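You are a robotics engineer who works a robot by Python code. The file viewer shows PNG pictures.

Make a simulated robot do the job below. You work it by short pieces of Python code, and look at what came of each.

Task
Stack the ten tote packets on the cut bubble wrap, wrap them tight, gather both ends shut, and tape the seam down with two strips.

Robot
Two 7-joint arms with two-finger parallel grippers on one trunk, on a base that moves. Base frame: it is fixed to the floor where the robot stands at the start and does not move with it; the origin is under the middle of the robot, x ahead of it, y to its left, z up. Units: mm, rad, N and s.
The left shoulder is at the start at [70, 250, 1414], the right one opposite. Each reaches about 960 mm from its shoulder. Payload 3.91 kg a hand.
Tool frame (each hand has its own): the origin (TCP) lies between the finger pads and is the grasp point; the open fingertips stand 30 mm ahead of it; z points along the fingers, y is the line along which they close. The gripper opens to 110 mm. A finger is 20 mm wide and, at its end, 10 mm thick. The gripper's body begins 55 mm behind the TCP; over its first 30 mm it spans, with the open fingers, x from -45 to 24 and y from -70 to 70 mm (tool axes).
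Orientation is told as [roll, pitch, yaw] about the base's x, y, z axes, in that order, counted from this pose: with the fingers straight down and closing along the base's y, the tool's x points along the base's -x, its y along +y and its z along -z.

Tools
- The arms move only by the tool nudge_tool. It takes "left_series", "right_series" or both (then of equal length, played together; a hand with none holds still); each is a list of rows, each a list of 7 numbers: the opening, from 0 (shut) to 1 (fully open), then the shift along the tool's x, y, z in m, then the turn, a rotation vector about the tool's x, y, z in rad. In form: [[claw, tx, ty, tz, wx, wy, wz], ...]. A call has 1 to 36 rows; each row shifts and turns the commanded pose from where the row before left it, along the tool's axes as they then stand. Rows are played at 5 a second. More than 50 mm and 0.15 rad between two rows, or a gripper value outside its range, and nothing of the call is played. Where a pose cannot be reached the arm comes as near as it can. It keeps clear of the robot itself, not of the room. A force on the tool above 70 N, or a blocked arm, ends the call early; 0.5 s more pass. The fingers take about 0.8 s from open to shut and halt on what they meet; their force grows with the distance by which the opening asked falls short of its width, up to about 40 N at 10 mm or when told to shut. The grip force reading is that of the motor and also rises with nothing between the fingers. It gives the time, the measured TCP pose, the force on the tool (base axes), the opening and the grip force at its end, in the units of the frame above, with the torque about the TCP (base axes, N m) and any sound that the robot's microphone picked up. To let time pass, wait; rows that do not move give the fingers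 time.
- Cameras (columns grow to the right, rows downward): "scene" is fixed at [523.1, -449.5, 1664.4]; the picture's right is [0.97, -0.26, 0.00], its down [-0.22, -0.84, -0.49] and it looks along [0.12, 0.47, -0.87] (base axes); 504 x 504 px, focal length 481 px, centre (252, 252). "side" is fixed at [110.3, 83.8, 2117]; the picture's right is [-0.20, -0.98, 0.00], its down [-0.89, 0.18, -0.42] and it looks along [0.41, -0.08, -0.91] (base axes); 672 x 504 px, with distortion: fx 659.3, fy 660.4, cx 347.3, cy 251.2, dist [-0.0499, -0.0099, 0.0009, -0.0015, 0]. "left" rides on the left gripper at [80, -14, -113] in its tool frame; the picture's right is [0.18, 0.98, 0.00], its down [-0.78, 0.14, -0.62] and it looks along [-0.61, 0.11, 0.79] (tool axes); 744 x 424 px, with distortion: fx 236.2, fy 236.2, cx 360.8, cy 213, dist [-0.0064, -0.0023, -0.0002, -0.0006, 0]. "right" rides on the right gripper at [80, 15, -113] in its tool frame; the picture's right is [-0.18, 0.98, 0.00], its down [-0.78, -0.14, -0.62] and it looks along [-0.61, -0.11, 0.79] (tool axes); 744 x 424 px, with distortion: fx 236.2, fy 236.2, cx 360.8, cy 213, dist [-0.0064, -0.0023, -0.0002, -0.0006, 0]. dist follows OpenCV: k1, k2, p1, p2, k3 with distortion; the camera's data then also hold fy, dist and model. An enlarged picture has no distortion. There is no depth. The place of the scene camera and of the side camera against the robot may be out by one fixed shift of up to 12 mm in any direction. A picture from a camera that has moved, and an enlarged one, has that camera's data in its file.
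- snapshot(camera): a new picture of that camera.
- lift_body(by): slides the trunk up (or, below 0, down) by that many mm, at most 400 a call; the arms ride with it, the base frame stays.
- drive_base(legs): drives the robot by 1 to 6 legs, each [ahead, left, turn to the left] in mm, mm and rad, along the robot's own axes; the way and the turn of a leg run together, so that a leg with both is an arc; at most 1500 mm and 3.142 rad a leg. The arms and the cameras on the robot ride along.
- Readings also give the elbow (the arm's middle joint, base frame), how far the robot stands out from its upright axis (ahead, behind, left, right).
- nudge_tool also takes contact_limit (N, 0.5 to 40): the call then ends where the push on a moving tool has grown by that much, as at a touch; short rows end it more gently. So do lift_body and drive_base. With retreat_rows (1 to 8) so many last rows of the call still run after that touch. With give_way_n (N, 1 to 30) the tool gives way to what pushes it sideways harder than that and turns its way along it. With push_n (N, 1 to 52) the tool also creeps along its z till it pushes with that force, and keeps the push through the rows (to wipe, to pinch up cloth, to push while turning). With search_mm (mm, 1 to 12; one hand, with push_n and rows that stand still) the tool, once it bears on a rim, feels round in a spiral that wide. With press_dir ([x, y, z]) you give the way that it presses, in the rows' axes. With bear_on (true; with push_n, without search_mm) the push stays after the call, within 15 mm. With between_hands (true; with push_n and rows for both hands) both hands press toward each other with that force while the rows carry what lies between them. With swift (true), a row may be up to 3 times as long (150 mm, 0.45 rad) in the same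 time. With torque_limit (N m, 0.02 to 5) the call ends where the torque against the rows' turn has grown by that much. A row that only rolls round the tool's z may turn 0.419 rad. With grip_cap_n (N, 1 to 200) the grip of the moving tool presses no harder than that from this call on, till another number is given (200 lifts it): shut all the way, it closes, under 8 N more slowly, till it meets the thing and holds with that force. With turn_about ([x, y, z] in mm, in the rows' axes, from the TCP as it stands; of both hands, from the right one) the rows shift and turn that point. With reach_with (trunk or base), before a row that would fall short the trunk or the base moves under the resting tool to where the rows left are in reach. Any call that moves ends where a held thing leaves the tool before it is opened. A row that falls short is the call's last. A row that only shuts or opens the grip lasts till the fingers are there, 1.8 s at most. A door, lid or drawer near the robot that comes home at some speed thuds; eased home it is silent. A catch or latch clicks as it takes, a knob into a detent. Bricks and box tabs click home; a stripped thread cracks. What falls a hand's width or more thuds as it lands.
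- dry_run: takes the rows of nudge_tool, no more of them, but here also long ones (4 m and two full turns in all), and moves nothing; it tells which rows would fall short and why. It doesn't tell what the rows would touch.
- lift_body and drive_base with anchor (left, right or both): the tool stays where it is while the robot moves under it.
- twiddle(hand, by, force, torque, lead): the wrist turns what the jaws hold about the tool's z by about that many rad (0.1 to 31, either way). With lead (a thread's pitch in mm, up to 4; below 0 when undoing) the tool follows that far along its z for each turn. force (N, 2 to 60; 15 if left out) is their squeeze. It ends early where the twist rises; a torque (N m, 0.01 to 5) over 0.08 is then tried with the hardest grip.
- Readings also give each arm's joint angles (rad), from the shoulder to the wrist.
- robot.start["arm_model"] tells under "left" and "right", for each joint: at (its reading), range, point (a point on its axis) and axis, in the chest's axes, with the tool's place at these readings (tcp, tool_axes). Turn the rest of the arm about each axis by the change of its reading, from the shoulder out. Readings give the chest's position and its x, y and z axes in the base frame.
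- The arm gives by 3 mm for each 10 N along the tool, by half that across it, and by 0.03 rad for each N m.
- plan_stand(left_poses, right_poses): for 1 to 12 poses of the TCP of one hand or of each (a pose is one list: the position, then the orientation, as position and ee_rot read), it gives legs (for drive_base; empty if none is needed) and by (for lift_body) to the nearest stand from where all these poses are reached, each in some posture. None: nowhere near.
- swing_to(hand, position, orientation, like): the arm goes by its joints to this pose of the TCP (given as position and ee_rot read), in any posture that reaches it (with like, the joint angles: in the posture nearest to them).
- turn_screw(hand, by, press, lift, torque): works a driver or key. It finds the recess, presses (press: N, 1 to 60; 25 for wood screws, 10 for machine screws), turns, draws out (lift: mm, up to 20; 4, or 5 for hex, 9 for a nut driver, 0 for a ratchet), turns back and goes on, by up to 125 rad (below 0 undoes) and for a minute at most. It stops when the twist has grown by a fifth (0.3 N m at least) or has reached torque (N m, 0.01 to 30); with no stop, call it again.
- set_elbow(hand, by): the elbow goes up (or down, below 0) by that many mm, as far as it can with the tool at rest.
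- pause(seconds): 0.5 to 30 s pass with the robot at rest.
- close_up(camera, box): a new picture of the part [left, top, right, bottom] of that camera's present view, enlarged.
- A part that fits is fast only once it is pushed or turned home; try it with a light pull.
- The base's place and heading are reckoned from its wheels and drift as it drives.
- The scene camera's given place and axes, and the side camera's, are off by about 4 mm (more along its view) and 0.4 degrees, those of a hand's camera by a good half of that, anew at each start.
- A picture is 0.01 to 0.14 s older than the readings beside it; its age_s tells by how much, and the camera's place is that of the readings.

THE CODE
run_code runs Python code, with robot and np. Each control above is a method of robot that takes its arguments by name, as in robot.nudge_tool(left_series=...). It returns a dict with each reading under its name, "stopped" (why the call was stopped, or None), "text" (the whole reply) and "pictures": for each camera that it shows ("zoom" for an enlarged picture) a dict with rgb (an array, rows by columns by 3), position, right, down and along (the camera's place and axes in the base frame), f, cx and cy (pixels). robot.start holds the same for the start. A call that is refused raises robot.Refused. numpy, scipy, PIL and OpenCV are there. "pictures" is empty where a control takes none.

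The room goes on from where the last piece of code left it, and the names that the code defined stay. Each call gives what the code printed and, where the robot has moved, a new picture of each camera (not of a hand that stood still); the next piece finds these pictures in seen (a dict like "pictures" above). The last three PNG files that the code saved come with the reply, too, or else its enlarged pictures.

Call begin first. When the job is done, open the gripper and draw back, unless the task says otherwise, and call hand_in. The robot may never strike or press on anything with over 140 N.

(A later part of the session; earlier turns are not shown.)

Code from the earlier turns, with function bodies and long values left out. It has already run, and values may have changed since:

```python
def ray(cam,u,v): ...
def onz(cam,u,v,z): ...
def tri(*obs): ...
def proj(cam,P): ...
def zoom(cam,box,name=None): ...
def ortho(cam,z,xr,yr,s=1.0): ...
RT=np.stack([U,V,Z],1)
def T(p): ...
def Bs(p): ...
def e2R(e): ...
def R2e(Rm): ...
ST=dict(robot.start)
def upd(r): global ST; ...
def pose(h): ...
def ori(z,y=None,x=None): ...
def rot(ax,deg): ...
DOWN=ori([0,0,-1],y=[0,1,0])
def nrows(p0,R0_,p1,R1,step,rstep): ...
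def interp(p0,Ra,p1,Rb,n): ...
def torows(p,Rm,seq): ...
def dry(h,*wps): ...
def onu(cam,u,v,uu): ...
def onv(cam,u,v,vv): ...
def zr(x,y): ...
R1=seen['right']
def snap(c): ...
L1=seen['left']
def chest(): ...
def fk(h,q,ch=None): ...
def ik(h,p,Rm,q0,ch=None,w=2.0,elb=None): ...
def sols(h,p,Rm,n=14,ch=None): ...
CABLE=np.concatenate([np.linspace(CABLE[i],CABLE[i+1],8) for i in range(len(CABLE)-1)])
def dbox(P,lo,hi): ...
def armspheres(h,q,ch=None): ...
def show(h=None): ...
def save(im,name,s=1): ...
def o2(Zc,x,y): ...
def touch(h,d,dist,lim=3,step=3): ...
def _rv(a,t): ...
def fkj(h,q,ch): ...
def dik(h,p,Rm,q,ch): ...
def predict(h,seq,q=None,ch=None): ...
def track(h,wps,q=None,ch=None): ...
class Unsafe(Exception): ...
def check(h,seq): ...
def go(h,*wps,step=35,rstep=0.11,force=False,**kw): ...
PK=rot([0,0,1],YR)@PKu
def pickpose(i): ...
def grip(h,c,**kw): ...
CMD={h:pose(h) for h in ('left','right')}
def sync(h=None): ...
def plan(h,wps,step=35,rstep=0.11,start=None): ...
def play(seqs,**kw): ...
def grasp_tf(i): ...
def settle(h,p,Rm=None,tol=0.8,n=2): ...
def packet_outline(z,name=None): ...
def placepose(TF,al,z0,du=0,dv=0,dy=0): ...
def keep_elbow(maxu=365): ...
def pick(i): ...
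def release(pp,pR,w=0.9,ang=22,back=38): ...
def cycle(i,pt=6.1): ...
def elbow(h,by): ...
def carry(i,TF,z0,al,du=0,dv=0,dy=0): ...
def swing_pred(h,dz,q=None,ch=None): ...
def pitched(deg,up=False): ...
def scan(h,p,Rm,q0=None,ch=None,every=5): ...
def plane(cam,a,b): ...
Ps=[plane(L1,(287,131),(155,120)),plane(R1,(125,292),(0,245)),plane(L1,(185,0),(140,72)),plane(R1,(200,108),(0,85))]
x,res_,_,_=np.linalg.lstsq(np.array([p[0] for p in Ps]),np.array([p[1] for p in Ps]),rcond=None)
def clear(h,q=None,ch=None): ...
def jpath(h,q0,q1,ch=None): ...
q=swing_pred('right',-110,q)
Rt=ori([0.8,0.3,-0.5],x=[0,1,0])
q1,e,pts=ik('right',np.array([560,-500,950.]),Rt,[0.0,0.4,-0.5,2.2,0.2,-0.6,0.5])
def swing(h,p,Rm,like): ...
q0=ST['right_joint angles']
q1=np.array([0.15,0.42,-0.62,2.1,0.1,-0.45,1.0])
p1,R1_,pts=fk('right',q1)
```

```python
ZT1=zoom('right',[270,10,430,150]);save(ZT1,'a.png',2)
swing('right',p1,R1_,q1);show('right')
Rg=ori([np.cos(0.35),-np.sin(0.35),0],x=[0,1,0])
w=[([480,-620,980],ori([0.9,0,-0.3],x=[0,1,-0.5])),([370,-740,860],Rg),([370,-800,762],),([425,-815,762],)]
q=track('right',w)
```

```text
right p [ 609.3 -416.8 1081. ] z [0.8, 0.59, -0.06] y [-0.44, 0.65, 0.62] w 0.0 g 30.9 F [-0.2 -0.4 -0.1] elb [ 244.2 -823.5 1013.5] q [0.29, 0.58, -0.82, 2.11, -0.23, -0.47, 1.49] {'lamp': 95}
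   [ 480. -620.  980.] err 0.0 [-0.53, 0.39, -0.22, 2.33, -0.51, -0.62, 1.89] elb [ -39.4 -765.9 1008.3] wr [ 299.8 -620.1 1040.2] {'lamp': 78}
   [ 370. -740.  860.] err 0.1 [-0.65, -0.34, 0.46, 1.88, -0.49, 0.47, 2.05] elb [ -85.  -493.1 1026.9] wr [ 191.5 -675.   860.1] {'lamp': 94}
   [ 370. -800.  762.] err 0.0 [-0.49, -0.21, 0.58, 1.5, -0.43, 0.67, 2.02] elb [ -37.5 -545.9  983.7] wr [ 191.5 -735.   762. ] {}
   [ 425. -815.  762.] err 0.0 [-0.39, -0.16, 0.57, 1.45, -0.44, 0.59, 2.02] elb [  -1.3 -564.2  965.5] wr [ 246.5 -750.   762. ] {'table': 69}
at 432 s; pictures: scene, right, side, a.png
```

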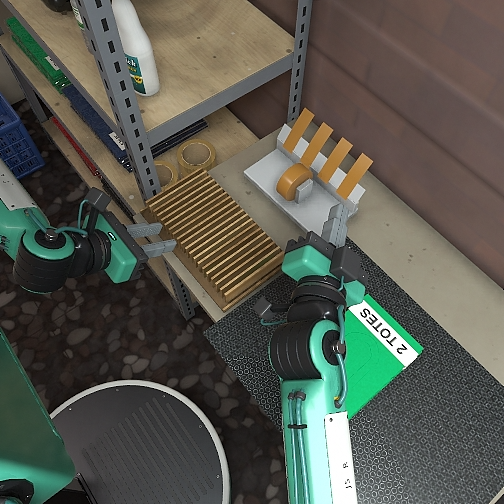

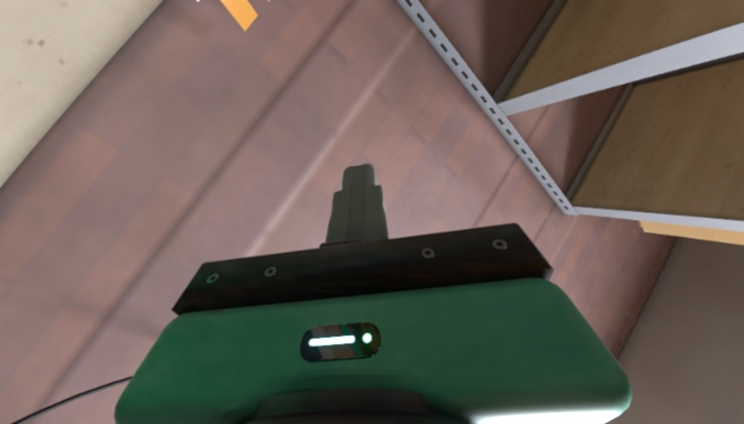

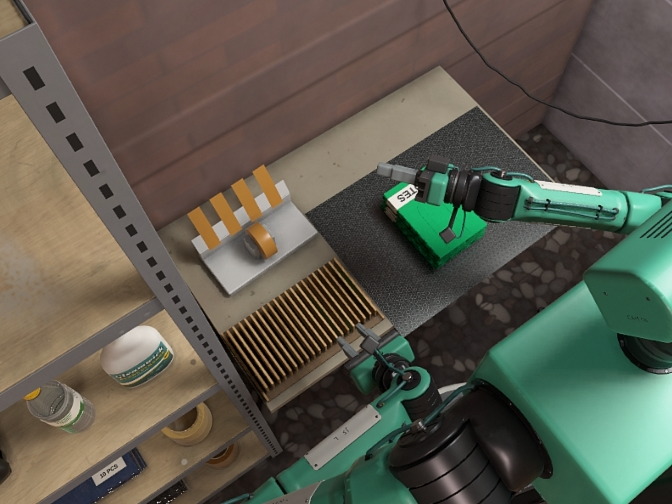

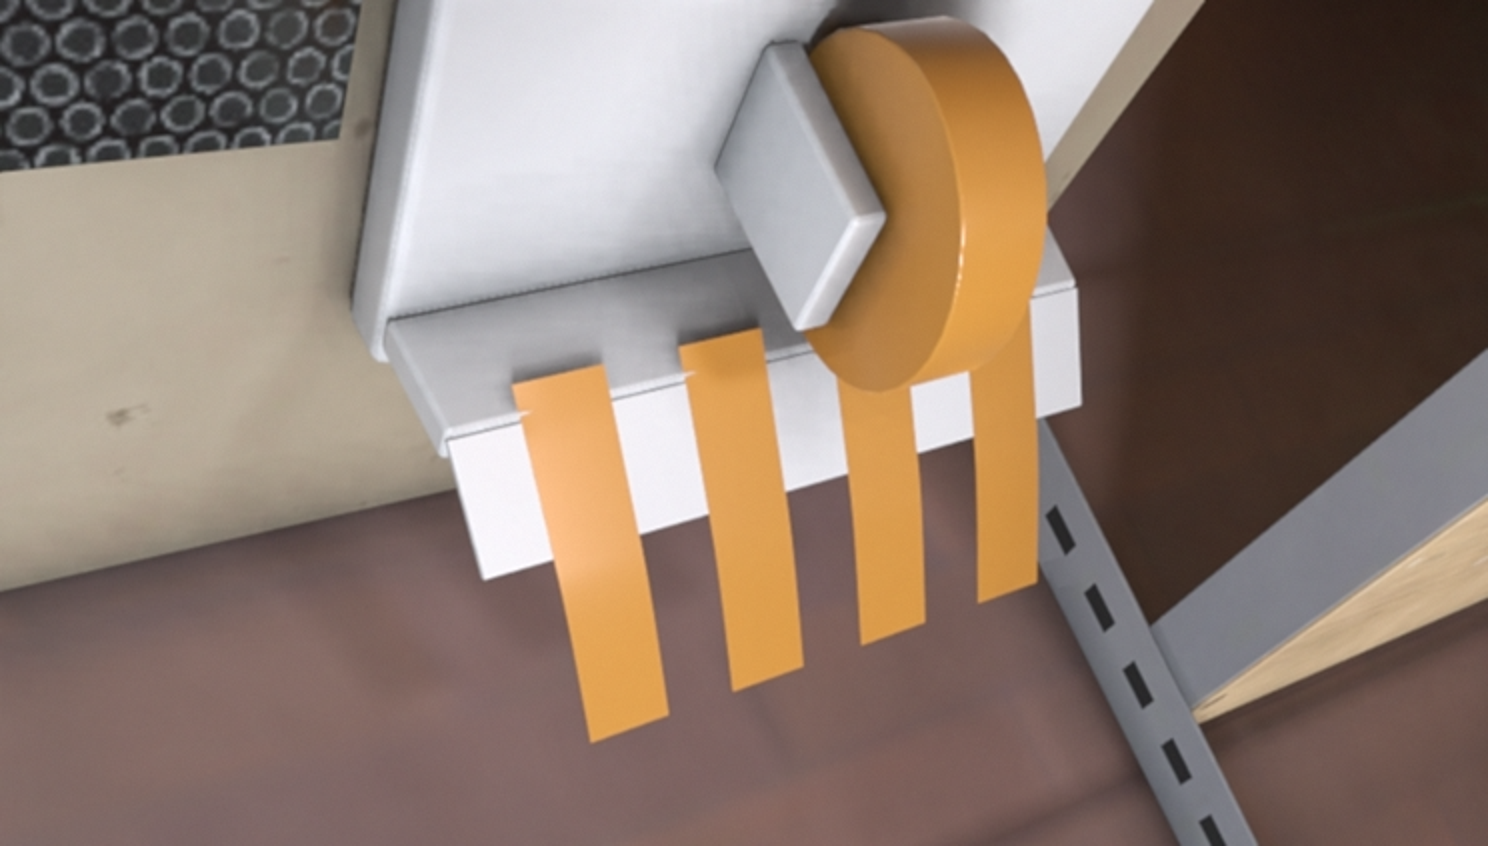

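```python
RB=rot([0,0,1],1.0)@pitched(28)
w=[([580,-560,1000],pitched(55)),([570,-700,920],RB,0.42),([585,-790,850],),([591,-812,815],)]
q=track('right',w)
for x in w:
    go('right',x);show('right')
```

```text
[ 580. -560. 1000.] err 0.0 [0.39, 0.77, -0.97, 2.23, -0.12, -1.31, 1.18] elb [ 254.4 -886.6 1067.7] wr [ 424.4 -560.  1109.1] {'lamp': 21, 'cable': 63}
   [ 570. -700.  920.] err 0.0 [0.42, 1.07, -0.93, 2.04, 0.56, -1.1, 0.95] elb [ 226.3 -962.1 1155.6] wr [ 480.9 -701.6 1087.8] {'lamp': -55, 'cable': 12}
   [ 585. -790.  850.] err 0.0 [0.37, 1.12, -0.95, 1.78, 0.63, -0.8, 0.8] elb [ 209.  -972.3 1167.2] wr [ 495.9 -791.6 1017.8] {'lamp': -65, 'cable': 13}
   [ 591. -812.  815.] err 0.0 [0.36, 1.09, -0.97, 1.66, 0.65, -0.71, 0.74] elb [ 211.6 -965.8 1155.6] wr [ 501.9 -813.6  982.8] {'lamp': -62, 'cable': 15, 'table': 93}
right p [ 579.1 -560.8 1003.7] z [0.82, 0.01, -0.58] y [-0.01, 1.0, 0.0] w 0.0 g 31.1 F [ 0.6 -0.8 -0.4] elb [ 253.3 -889.8 1070.2] q [0.39, 0.78, -0.97, 2.24, -0.11, -1.31, 1.18] {'lamp': 16, 'cable': 60}
Traceback (most recent call last):
  File "code57", line 6, in <module>
    go('right',x);show('right')
    ~~^^^^^^^^^^^
  File "code31", line 47, in go
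    if not force: check(h,s)
                  ~~~~~^^^^^
  File "code31", line 44, in check
    if bad or em>4: raise Unsafe(f'{h} {bad} err {em:.1f} q {np.round(q,2).tolist()}')
                    ^^^^^^^^^^^^^^^^^^^^^^^^^^^^^^^^^^^^^^^^^^^^^^^^^^^^^^^^^^^^^^^^^^
Unsafe: right {'lamp': -55, 'cable': 11} err 0.0 q [0.42, 1.07, -0.93, 2.04, 0.56, -1.1, 0.95]
at 434 s; pictures: scene, right, side
```

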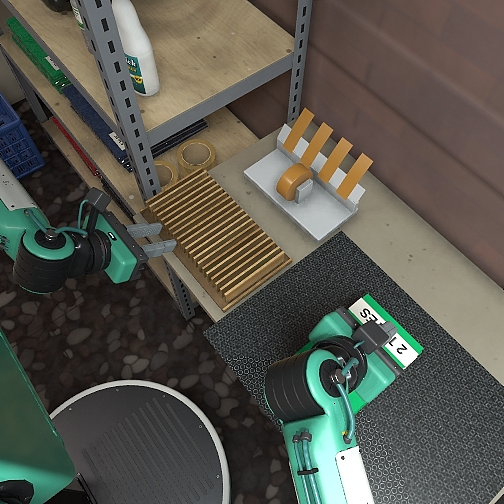

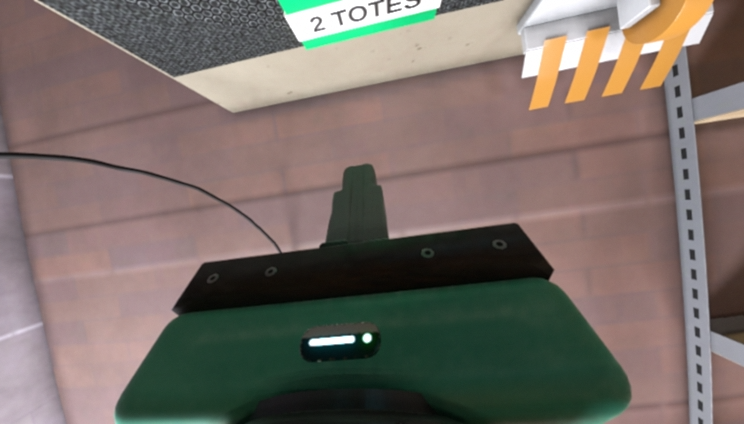

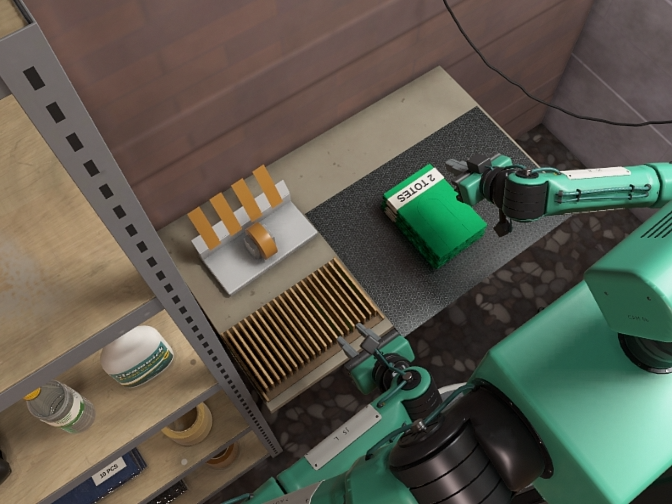

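```python
elbow('right',-110);show('right')
w=[([570,-700,920],RB,0.42),([585,-790,850],),([591,-812,815],),([591,-812,793],)]
q=track('right',w)
```

```text
right p [ 579.4 -560.5 1003.4] z [0.82, -0.0, -0.58] y [0.0, 1.0, -0.0] w 0.0 g 30.1 F [ 0.5  0.1 -0.5] elb [ 142.7 -762.3  965.7] q [-0.01, 0.38, -0.44, 2.24, -0.18, -1.23, 0.61] {}
   [ 570. -700.  920.] err 0.0 [0.0, 0.64, -0.24, 2.04, 0.43, -1.37, 0.45] elb [ 151.1 -854.8 1016.5] wr [ 480.9 -701.6 1087.8] {'lamp': 67}
   [ 585. -790.  850.] err 0.0 [-0.05, 0.71, -0.18, 1.78, 0.55, -1.1, 0.28] elb [ 135.7 -877.2 1033.4] wr [ 495.9 -791.6 1017.8] {'lamp': 40, 'cable': 41}
   [ 591. -812.  815.] err 0.0 [-0.04, 0.7, -0.19, 1.66, 0.58, -1.0, 0.22] elb [ 139.4 -874.  1030.9] wr [ 501.9 -813.6  982.8] {'lamp': 42, 'cable': 27, 'table': 93}
   [ 591. -812.  793.] err 0.0 [-0.03, 0.68, -0.21, 1.6, 0.57, -0.96, 0.2] elb [ 140.8 -866.7 1025. ] wr [ 501.9 -813.6  960.8] {'lamp': 53, 'cable': 38, 'table': 71}
at 436 s; pictures: scene, side
```

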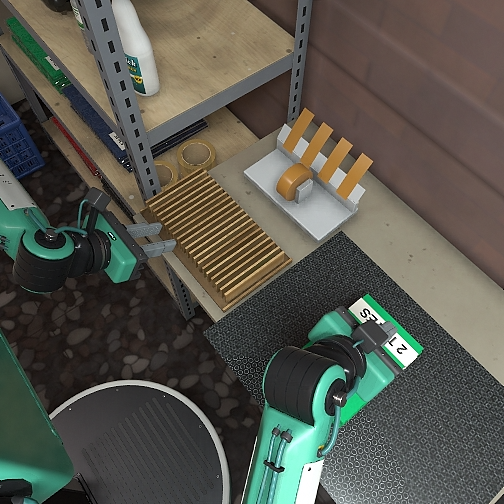

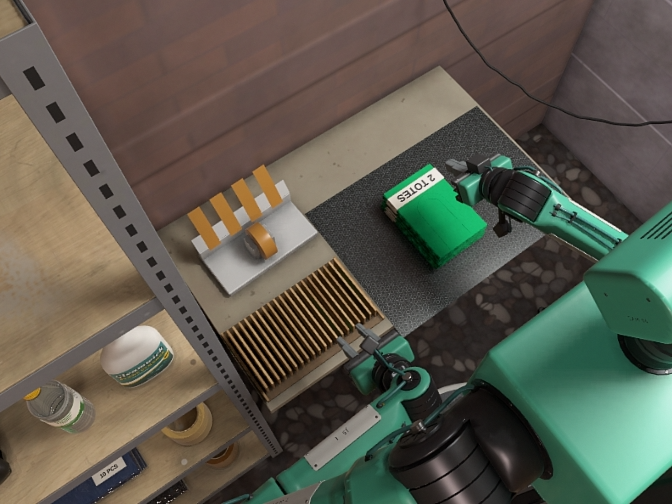

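```python
go('right',([570,-700,900],RB,0.42));show('right')
elbow('right',-45);show('right')
go('right',([585,-785,835],));show('right')
go('right',([591,-812,808],),step=15);show('right')
zoom('right',[240,90,480,250],'a.png')
```

```text
right p [ 570.6 -698.8  898.8] z [0.47, 0.01, -0.88] y [-0.02, 1.0, -0.0] w 46.1 g 0.1 F [0.2 0.2 0.6] elb [ 141.7 -848.4 1014.8] q [-0.02, 0.63, -0.25, 2.01, 0.41, -1.31, 0.44] {'lamp': 70}
right p [ 569.7 -697.9  900. ] z [0.47, 0.01, -0.88] y [-0.02, 1.0, 0.0] w 46.1 g 0.0 F [-0.4 -0.7 -0.1] elb [ 127.9 -767.   966.6] q [-0.06, 0.39, -0.05, 2.01, 0.31, -1.41, 0.18] {}
right p [ 586.8 -784.6  837.9] z [0.47, 0.01, -0.88] y [-0.02, 1.0, 0.0] w 46.1 g 0.0 F [ 0.4 -1.1 -0.5] elb [ 126.4 -792.2  983.9] q [-0.07, 0.46, 0.04, 1.76, 0.45, -1.2, 0.03] {'cable': 46, 'table': 117}
right p [ 592.2 -813.2  807.2] z [0.47, 0.01, -0.88] y [-0.02, 1.0, 0.0] w 46.1 g 0.0 F [-0.   0.2  0.4] elb [ 129.8 -802.2  984.9] q [-0.06, 0.47, 0.05, 1.65, 0.49, -1.1, -0.04] {'cable': 29, 'table': 86}
at 441 s; pictures: scene, right, side, a.png
```

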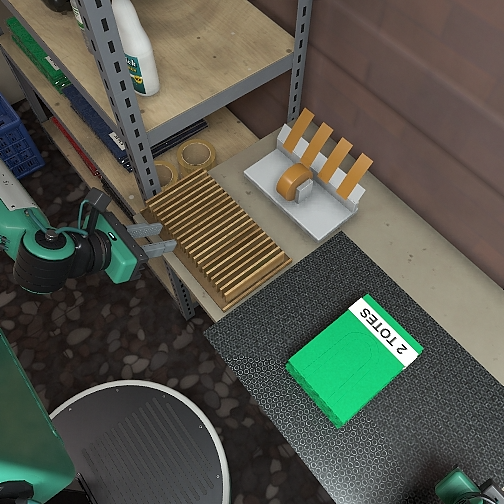

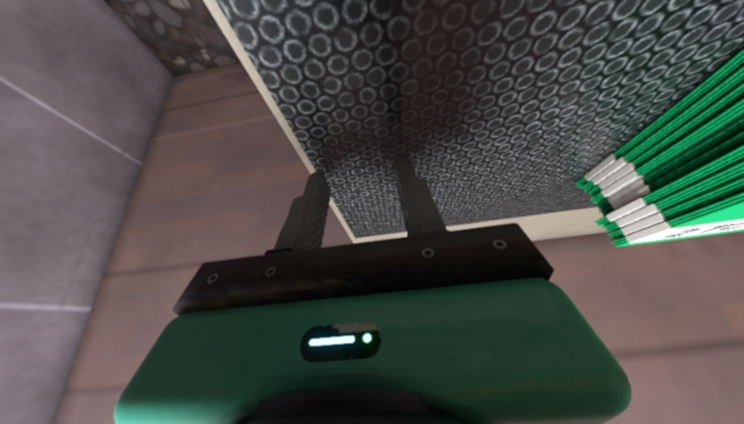

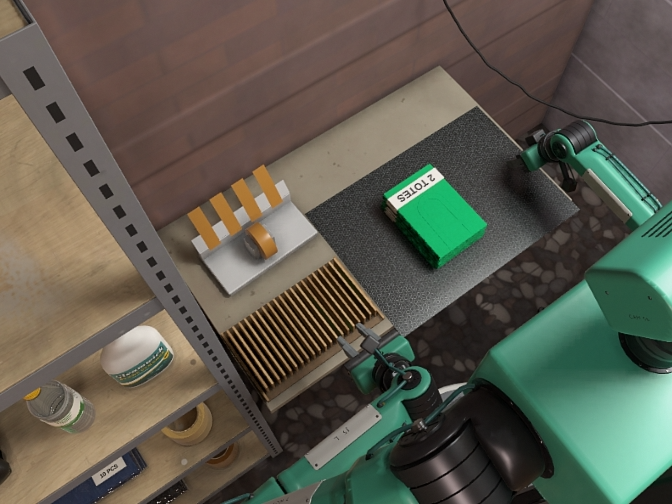

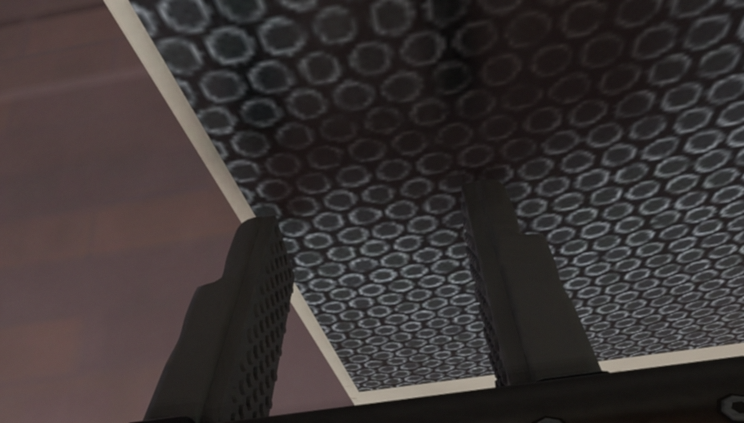

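```python
Rp=seen['right']
print([T(onz(Rp,*px,762.5)) for px in [(218,0),(282,112),(318,172),(354,236)]], 'table',T(onz(Rp,273,112,759.5)))
def extra(r):
    e=[l for l in r['text'].split('\n') if not any(l.startswith(k) for k in ('t:','left_','right_','trunk','robot x','stands','chest','at ','stops so','left joints allow','right joints allow'))]
    if e: print('MSG',e)
ve=T(onz(Rp,282,112,762.5))[1]
go('right',([591,ve+2+10+23,803],),step=10)
touch('right',[0,0,-1],20,3,2);show('right')
zoom('right',[240,90,480,250],'a.png')
```

```text
[array([ 505.3, -849.8,  762.5]), array([ 556.3, -849.5,  762.5]), array([ 616.3, -848. ,  762.5]), array([ 778.9, -847. ,  762.5])] table [ 557.8 -855.7  759.5]
MSG ["stopped in row 6 (right hand): the force on the tool changed by as much as was asked; the commanded pose now lies on the row's line, as far along as the tool got"]
right p [ 590.5 -814.4  794.7] z [0.47, 0.01, -0.88] y [-0.02, 1.0, -0.0] w 46.1 g 0.1 F [0.8 0.6 1.6] elb [ 130.9 -802.5  983.3] q [-0.06, 0.47, 0.04, 1.61, 0.49, -1.07, -0.05] {'cable': 35, 'table': 73}
at 444 s; pictures: scene, right, side, a.png
```

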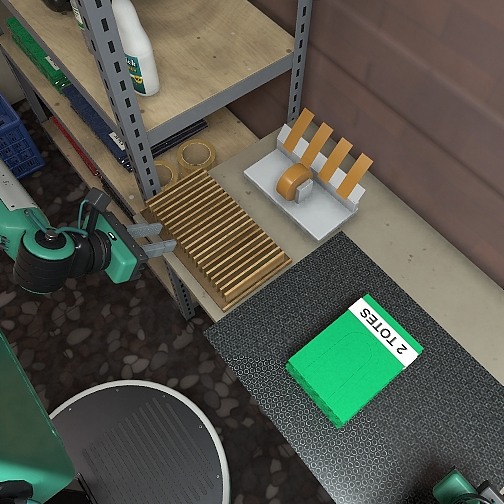

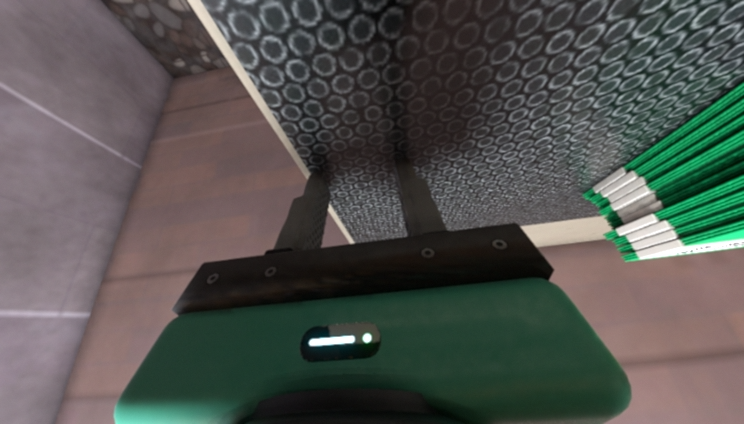

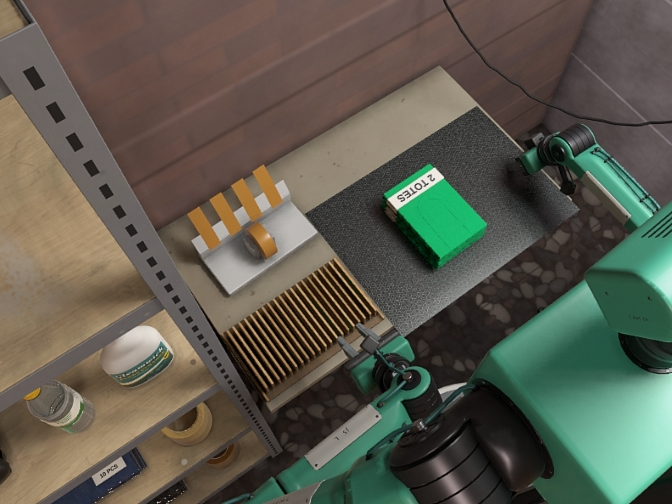

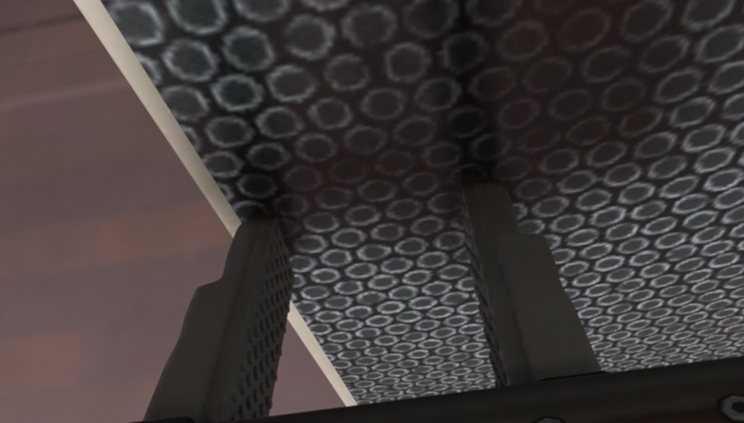

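```python
p=CMD['right'][0]
go('right',(p+[0,0,-3],None,None,3),force=True);show('right')
p=CMD['right'][0]
go('right',(p+[0,10,0],None,0.24,5),force=True);show('right')
zoom('right',[240,90,480,250],'a.png');zoom('left',[600,100,744,240],'b.png')
```

```text
right p [ 590.9 -814.3  794.3] z [0.48, 0.01, -0.88] y [-0.02, 1.0, -0.0] w 46.1 g 0.2 F [-0.5  1.1  6.7] elb [ 130.9 -802.5  983.3] q [-0.06, 0.47, 0.04, 1.61, 0.49, -1.07, -0.05] {'cable': 35, 'table': 73}
right p [ 592.2 -805.9  793.8] z [0.48, 0.0, -0.88] y [-0.02, 1.0, -0.01] w 26.1 g 0.4 F [-0.5 -1.5  6.9] elb [ 129.5 -795.2  980.5] q [-0.06, 0.45, 0.03, 1.62, 0.46, -1.08, -0.03] {'cable': 42, 'table': 73}
at 447 s; pictures: scene, right, side, a.png, b.png
```

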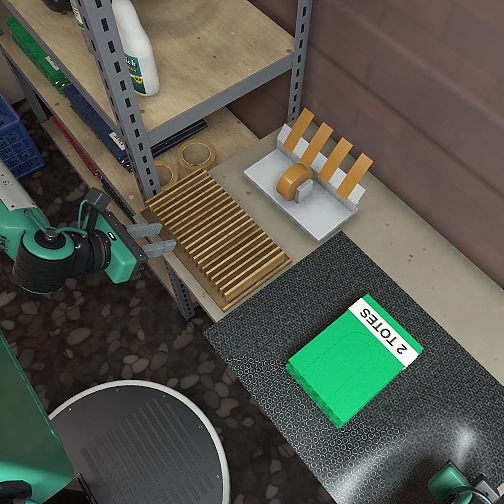

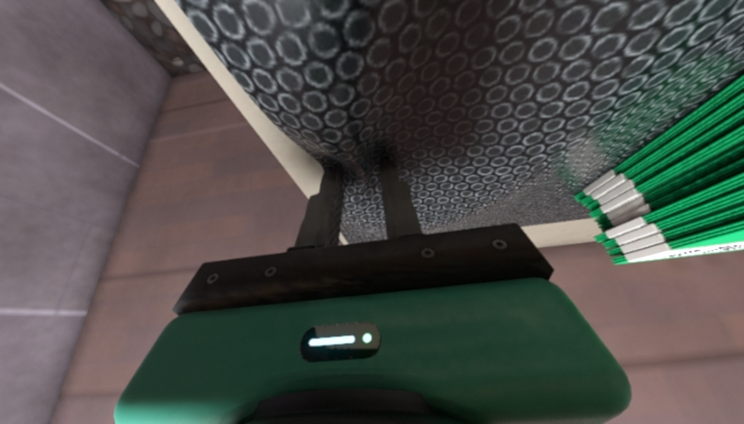

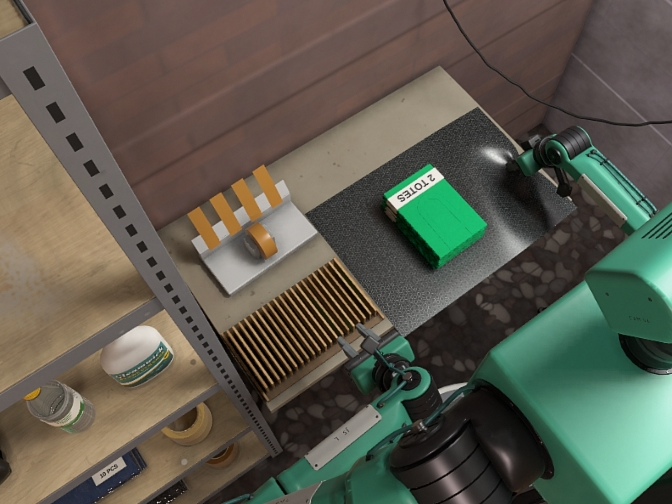

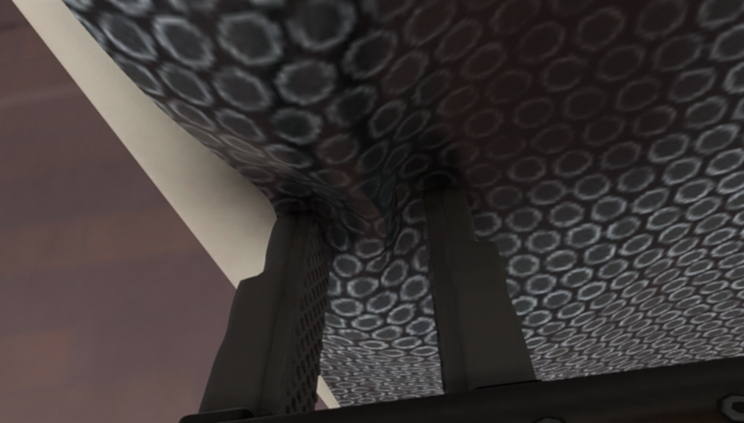

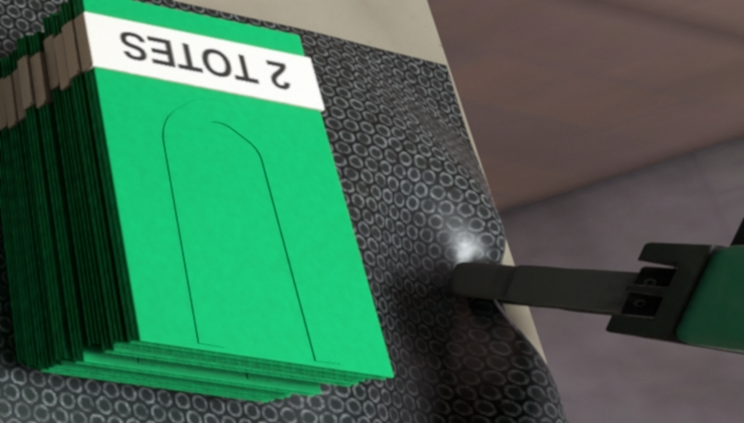

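```python
p=CMD['right'][0]
go('right',(p+[0,9,0],None,0.05,5),force=True);grip('right',0);show('right')
p=CMD['right'][0]
go('right',(p+[0,2,15],),(p+[0,10,50],),step=10);show('right')
zoom('right',[240,90,480,250],'a.png');zoom('left',[520,60,744,300],'b.png');zoom('side',[370,90,620,280],'c.png')
```

```text
MSG ['stopped in row 5 (right hand): the held thing left the tool; the commanded pose is now the measured one']
right p [ 591.1 -795.5  794.6] z [0.47, 0.0, -0.88] y [-0.01, 1.0, -0.0] w 4.7 g 39.4 F [0.5 0.3 3.2] elb [ 130.1 -788.6  974.9] q [-0.06, 0.44, 0.03, 1.64, 0.44, -1.08, -0.01] {'cable': 48, 'table': 74}
right p [ 591.5 -786.5  847. ] z [0.47, 0.0, -0.88] y [-0.01, 1.0, -0.0] w 4.6 g 40.2 F [ 0.1 -0.4  0.3] elb [ 129.  -798.2  982.4] q [-0.06, 0.46, 0.04, 1.77, 0.44, -1.21, 0.04] {'cable': 42}
at 452 s; pictures: scene, right, side, a.png, b.png, c.png
```

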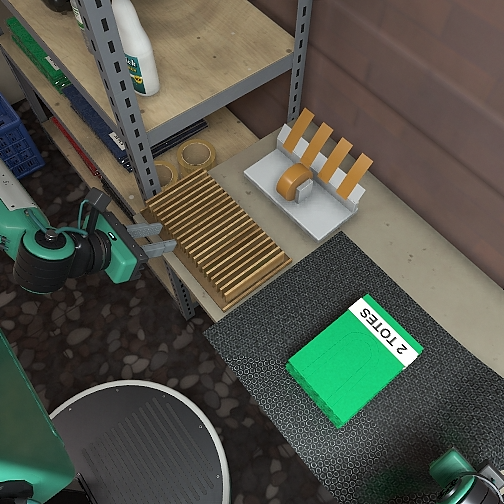

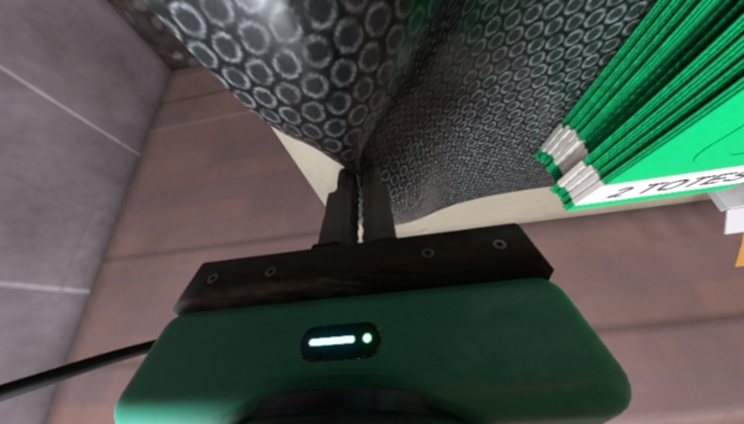

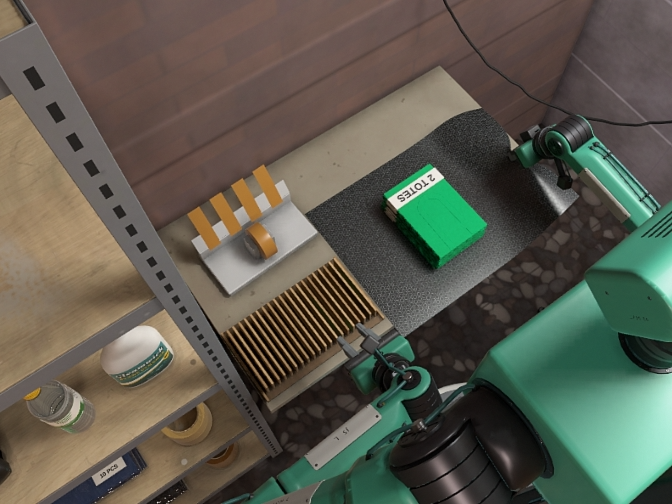

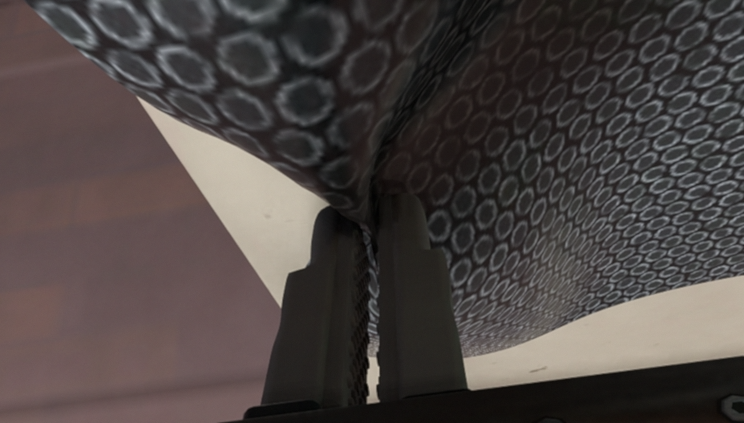

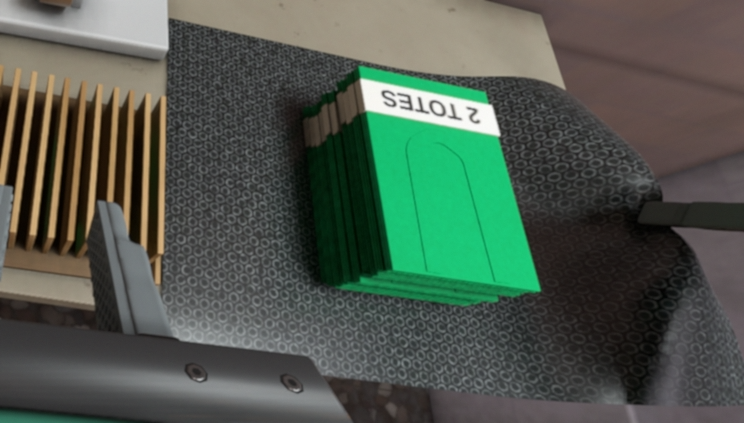

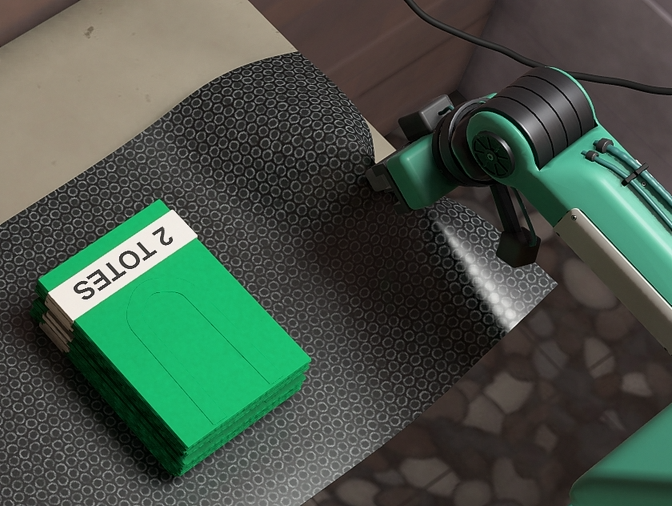

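```python
PT=np.array([7,0,27.])
def fold_pose(th,L,vc,sg,R_base,roll,u=597,H=72):
    # sg=+1: right flap going left; th in deg from flat
    t=np.radians(th)
    if th<=90: P=np.array([u,vc-sg*L*np.cos(t),764+L*np.sin(t)])
    else: P=np.array([u,vc-sg*(L-H)*np.cos(t),764+H+(L-H)*np.sin(t)])
    Rm=rot([1,0,0],-sg*roll)@R_base
    return P-Rm@PT,Rm
w=[fold_pose(th,183,-606,1,RB,(th-17)*0.4) for th in (30,45,60,75,90)]
track('right',w+[fold_pose(th,183,-606,1,RB,min(45,(th-17)*0.4)) for th in (120,150,172)])
go('left',([410,-130,960],))
go('right',*w,step=14);show('right')
zoom('left',[470,0,744,260],'b.png');zoom('side',[350,90,600,280],'c.png')
```

```text
[ 590.5 -762.1  882.5] err 0.0 [-0.03, 0.45, -0.02, 1.87, 0.32, -1.34, 0.11] elb [ 140.2 -793.1  979.8] wr [ 501.4 -748.6 1049.8] {'cable': 57}
   [ 590.5 -730.2  920. ] err 0.0 [0.02, 0.43, -0.1, 1.98, 0.17, -1.48, 0.16] elb [ 157.4 -784.5  976.7] wr [ 501.4 -699.3 1084.9] {'cable': 99}
   [ 590.5 -689.6  948.4] err 0.0 [0.09, 0.39, -0.23, 2.04, 0.01, -1.62, 0.2] elb [ 181.2 -767.8  972. ] wr [ 501.4 -641.5 1109.2] {}
   [ 590.5 -642.8  965.7] err 0.0 [0.15, 0.33, -0.37, 2.05, -0.16, -1.74, 0.23] elb [ 207.2 -743.4  967.5] wr [ 501.4 -578.2 1120.6] {}
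   [ 590.5 -592.9  970.7] err 0.0 [0.22, 0.26, -0.52, 2.02, -0.32, -1.83, 0.25] elb [ 230.7 -713.5  964.3] wr [ 501.4 -512.4 1118. ] {}
   [ 590.5 -532.7  952.6] err 0.0 [0.28, 0.17, -0.73, 1.86, -0.56, -1.91, 0.28] elb [ 255.4 -675.1  964. ] wr [ 501.4 -423.4 1079.9] {}
   [ 590.5 -490.8  910.8] err 0.0 [0.29, 0.1, -0.82, 1.69, -0.64, -1.88, 0.36] elb [ 257.6 -643.6  961.3] wr [ 501.4 -373.3 1030.6] {}
   [ 590.5 -477.   870.7] err 0.0 [0.27, 0.07, -0.84, 1.57, -0.65, -1.81, 0.44] elb [ 251.9 -631.6  958.9] wr [ 501.4 -359.5  990.5] {'table': 93}
right p [ 590.5 -592.6  970.2] z [0.47, -0.42, -0.78] y [-0.02, 0.88, -0.48] w 4.6 g 40.1 F [-0.4 -0.2 -0.1] elb [ 228.4 -711.9  964.8] q [0.2, 0.26, -0.51, 2.03, -0.32, -1.83, 0.25] {}
at 458 s; pictures: scene, right, left, side, b.png, c.png
```

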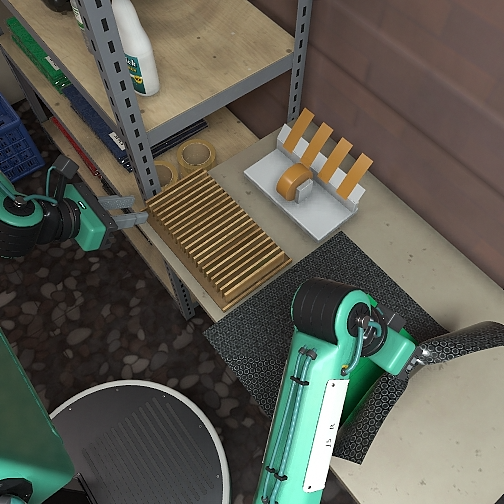

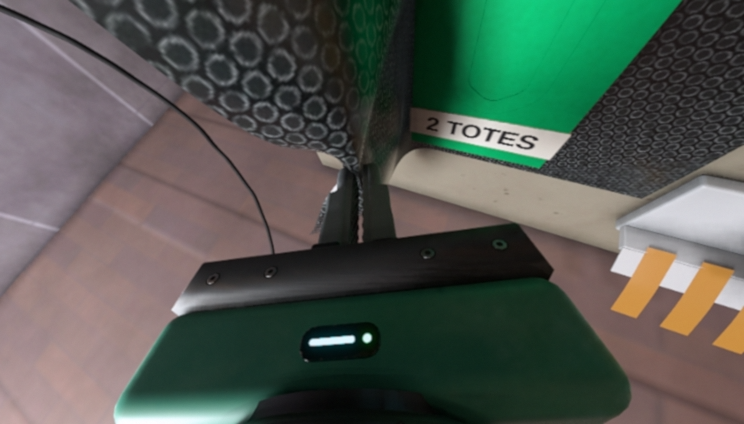

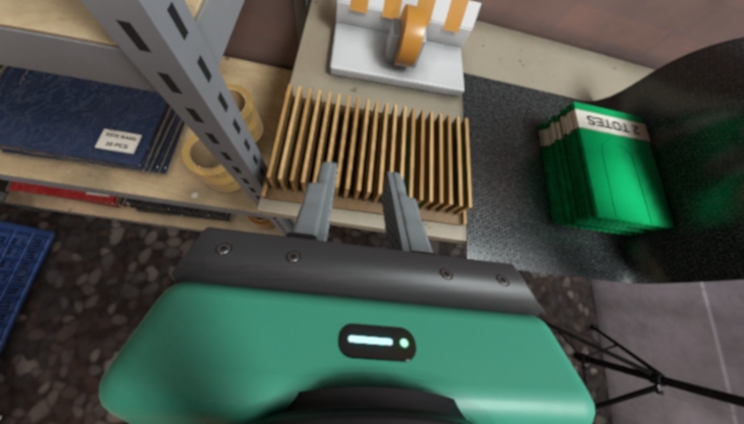

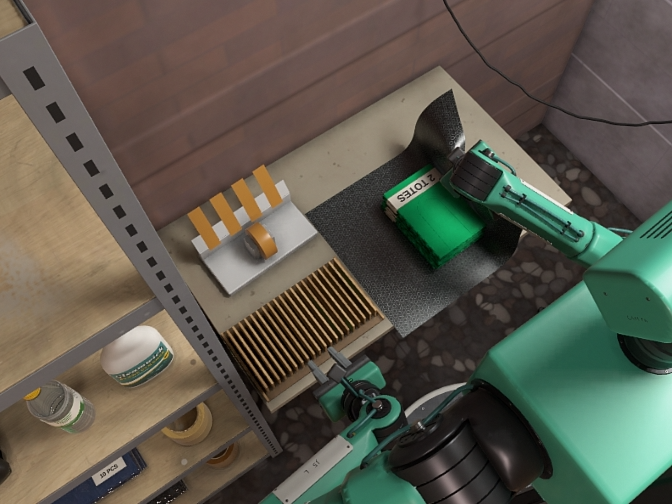

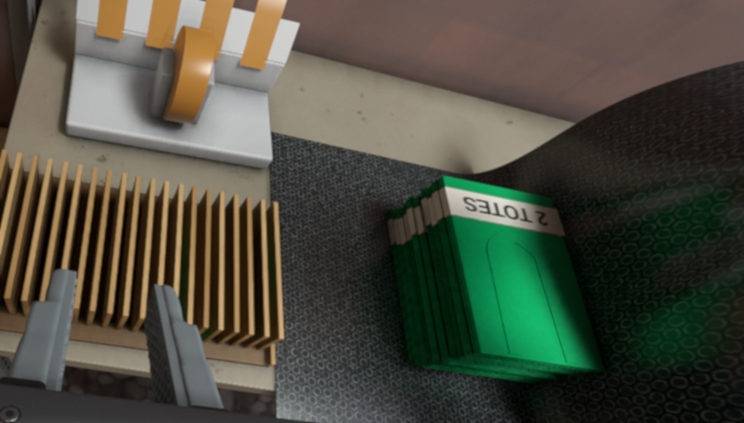

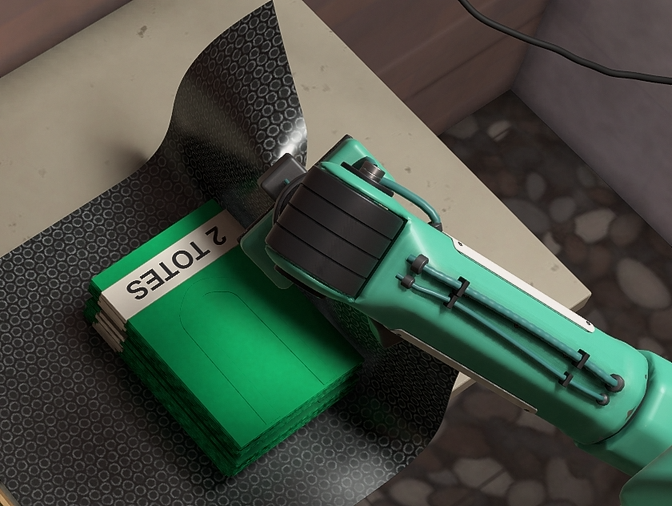

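```python
w=[fold_pose(th,183,-606,1,RB,min(45,(th-17)*0.4)) for th in (105,120,135,150,162,173)]
go('right',*w,step=12);show('right')
zoom('left',[470,0,744,260],'b.png');zoom('side',[330,90,580,300],'c.png');zoom('scene',[230,230,500,500],'a.png')
```

```text
right p [ 589.5 -476.4  867.1] z [0.47, -0.62, -0.63] y [-0.01, 0.71, -0.71] w 4.6 g 39.8 F [ 0.5 -0.1  0.7] elb [ 211.6 -596.4  948.4] q [0.17, -0.02, -0.69, 1.58, -0.81, -1.71, 0.34] {'table': 91}
at 462 s; pictures: scene, right, side, b.png, c.png, a.png
```

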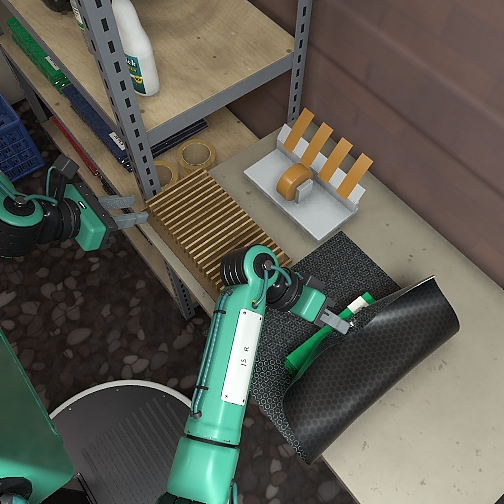

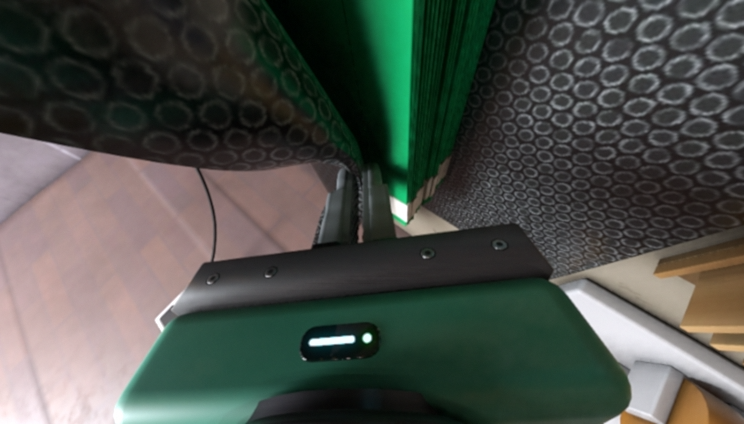

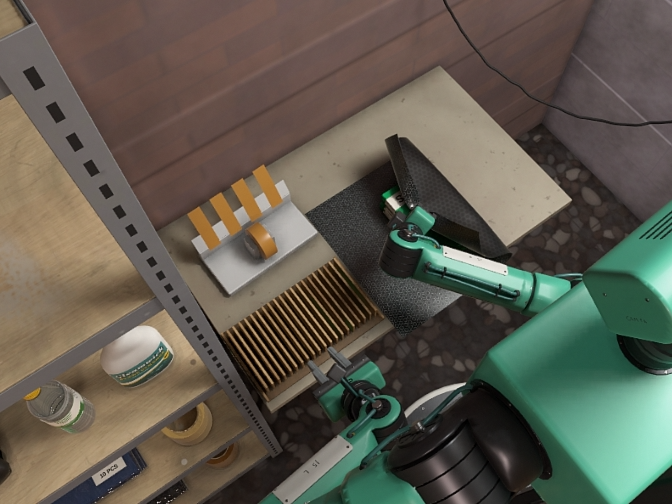

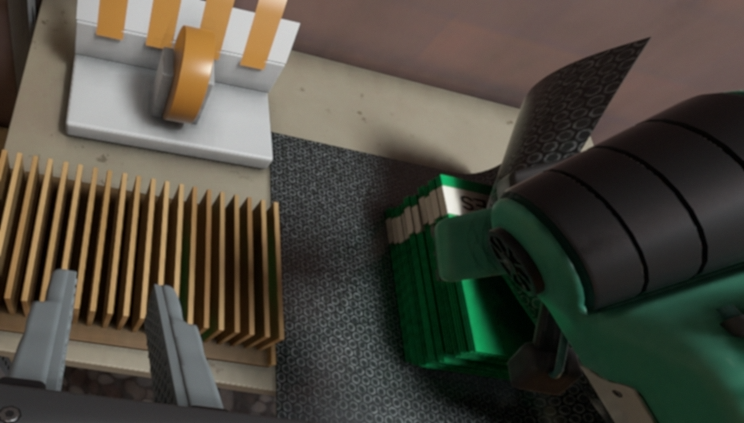

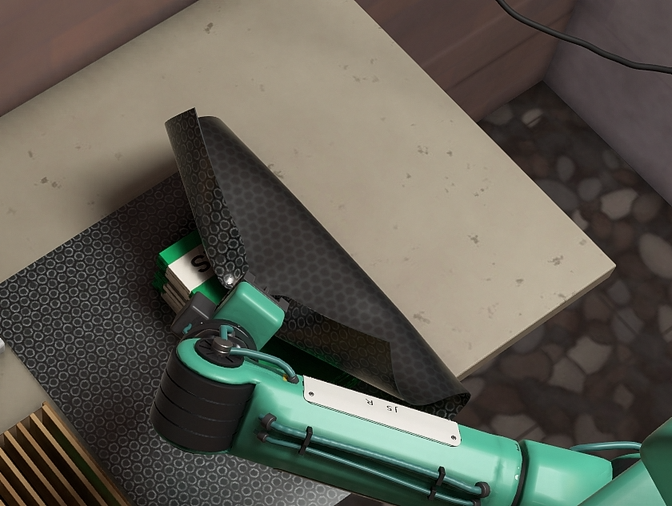

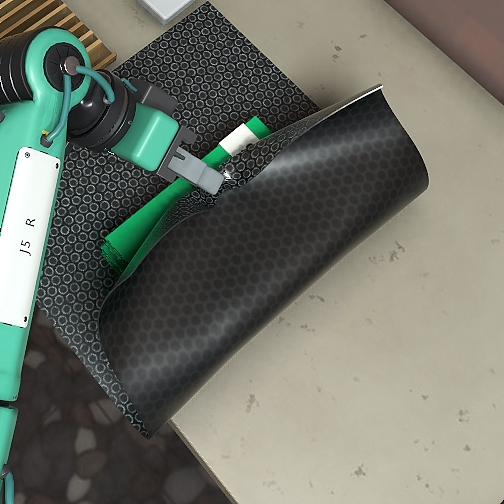

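```python
p=CMD['right'][0]
go('right',(p+[0,8,-3],),step=3);r=upd(robot.pause(seconds=3));show('right')
zoom('left',[470,0,744,260],'b.png');zoom('side',[330,90,580,300],'c.png');zoom('scene',[230,230,500,500],'a.png')
```

```text
right p [ 590.2 -470.2  865.1] z [0.47, -0.62, -0.63] y [-0.01, 0.71, -0.71] w 4.6 g 39.7 F [-0.9  0.1  0.5] elb [ 215.9 -591.4  950.1] q [0.18, -0.04, -0.7, 1.56, -0.82, -1.71, 0.35] {'table': 88}
at 466 s; pictures: scene, right, side, b.png, c.png, a.png
```

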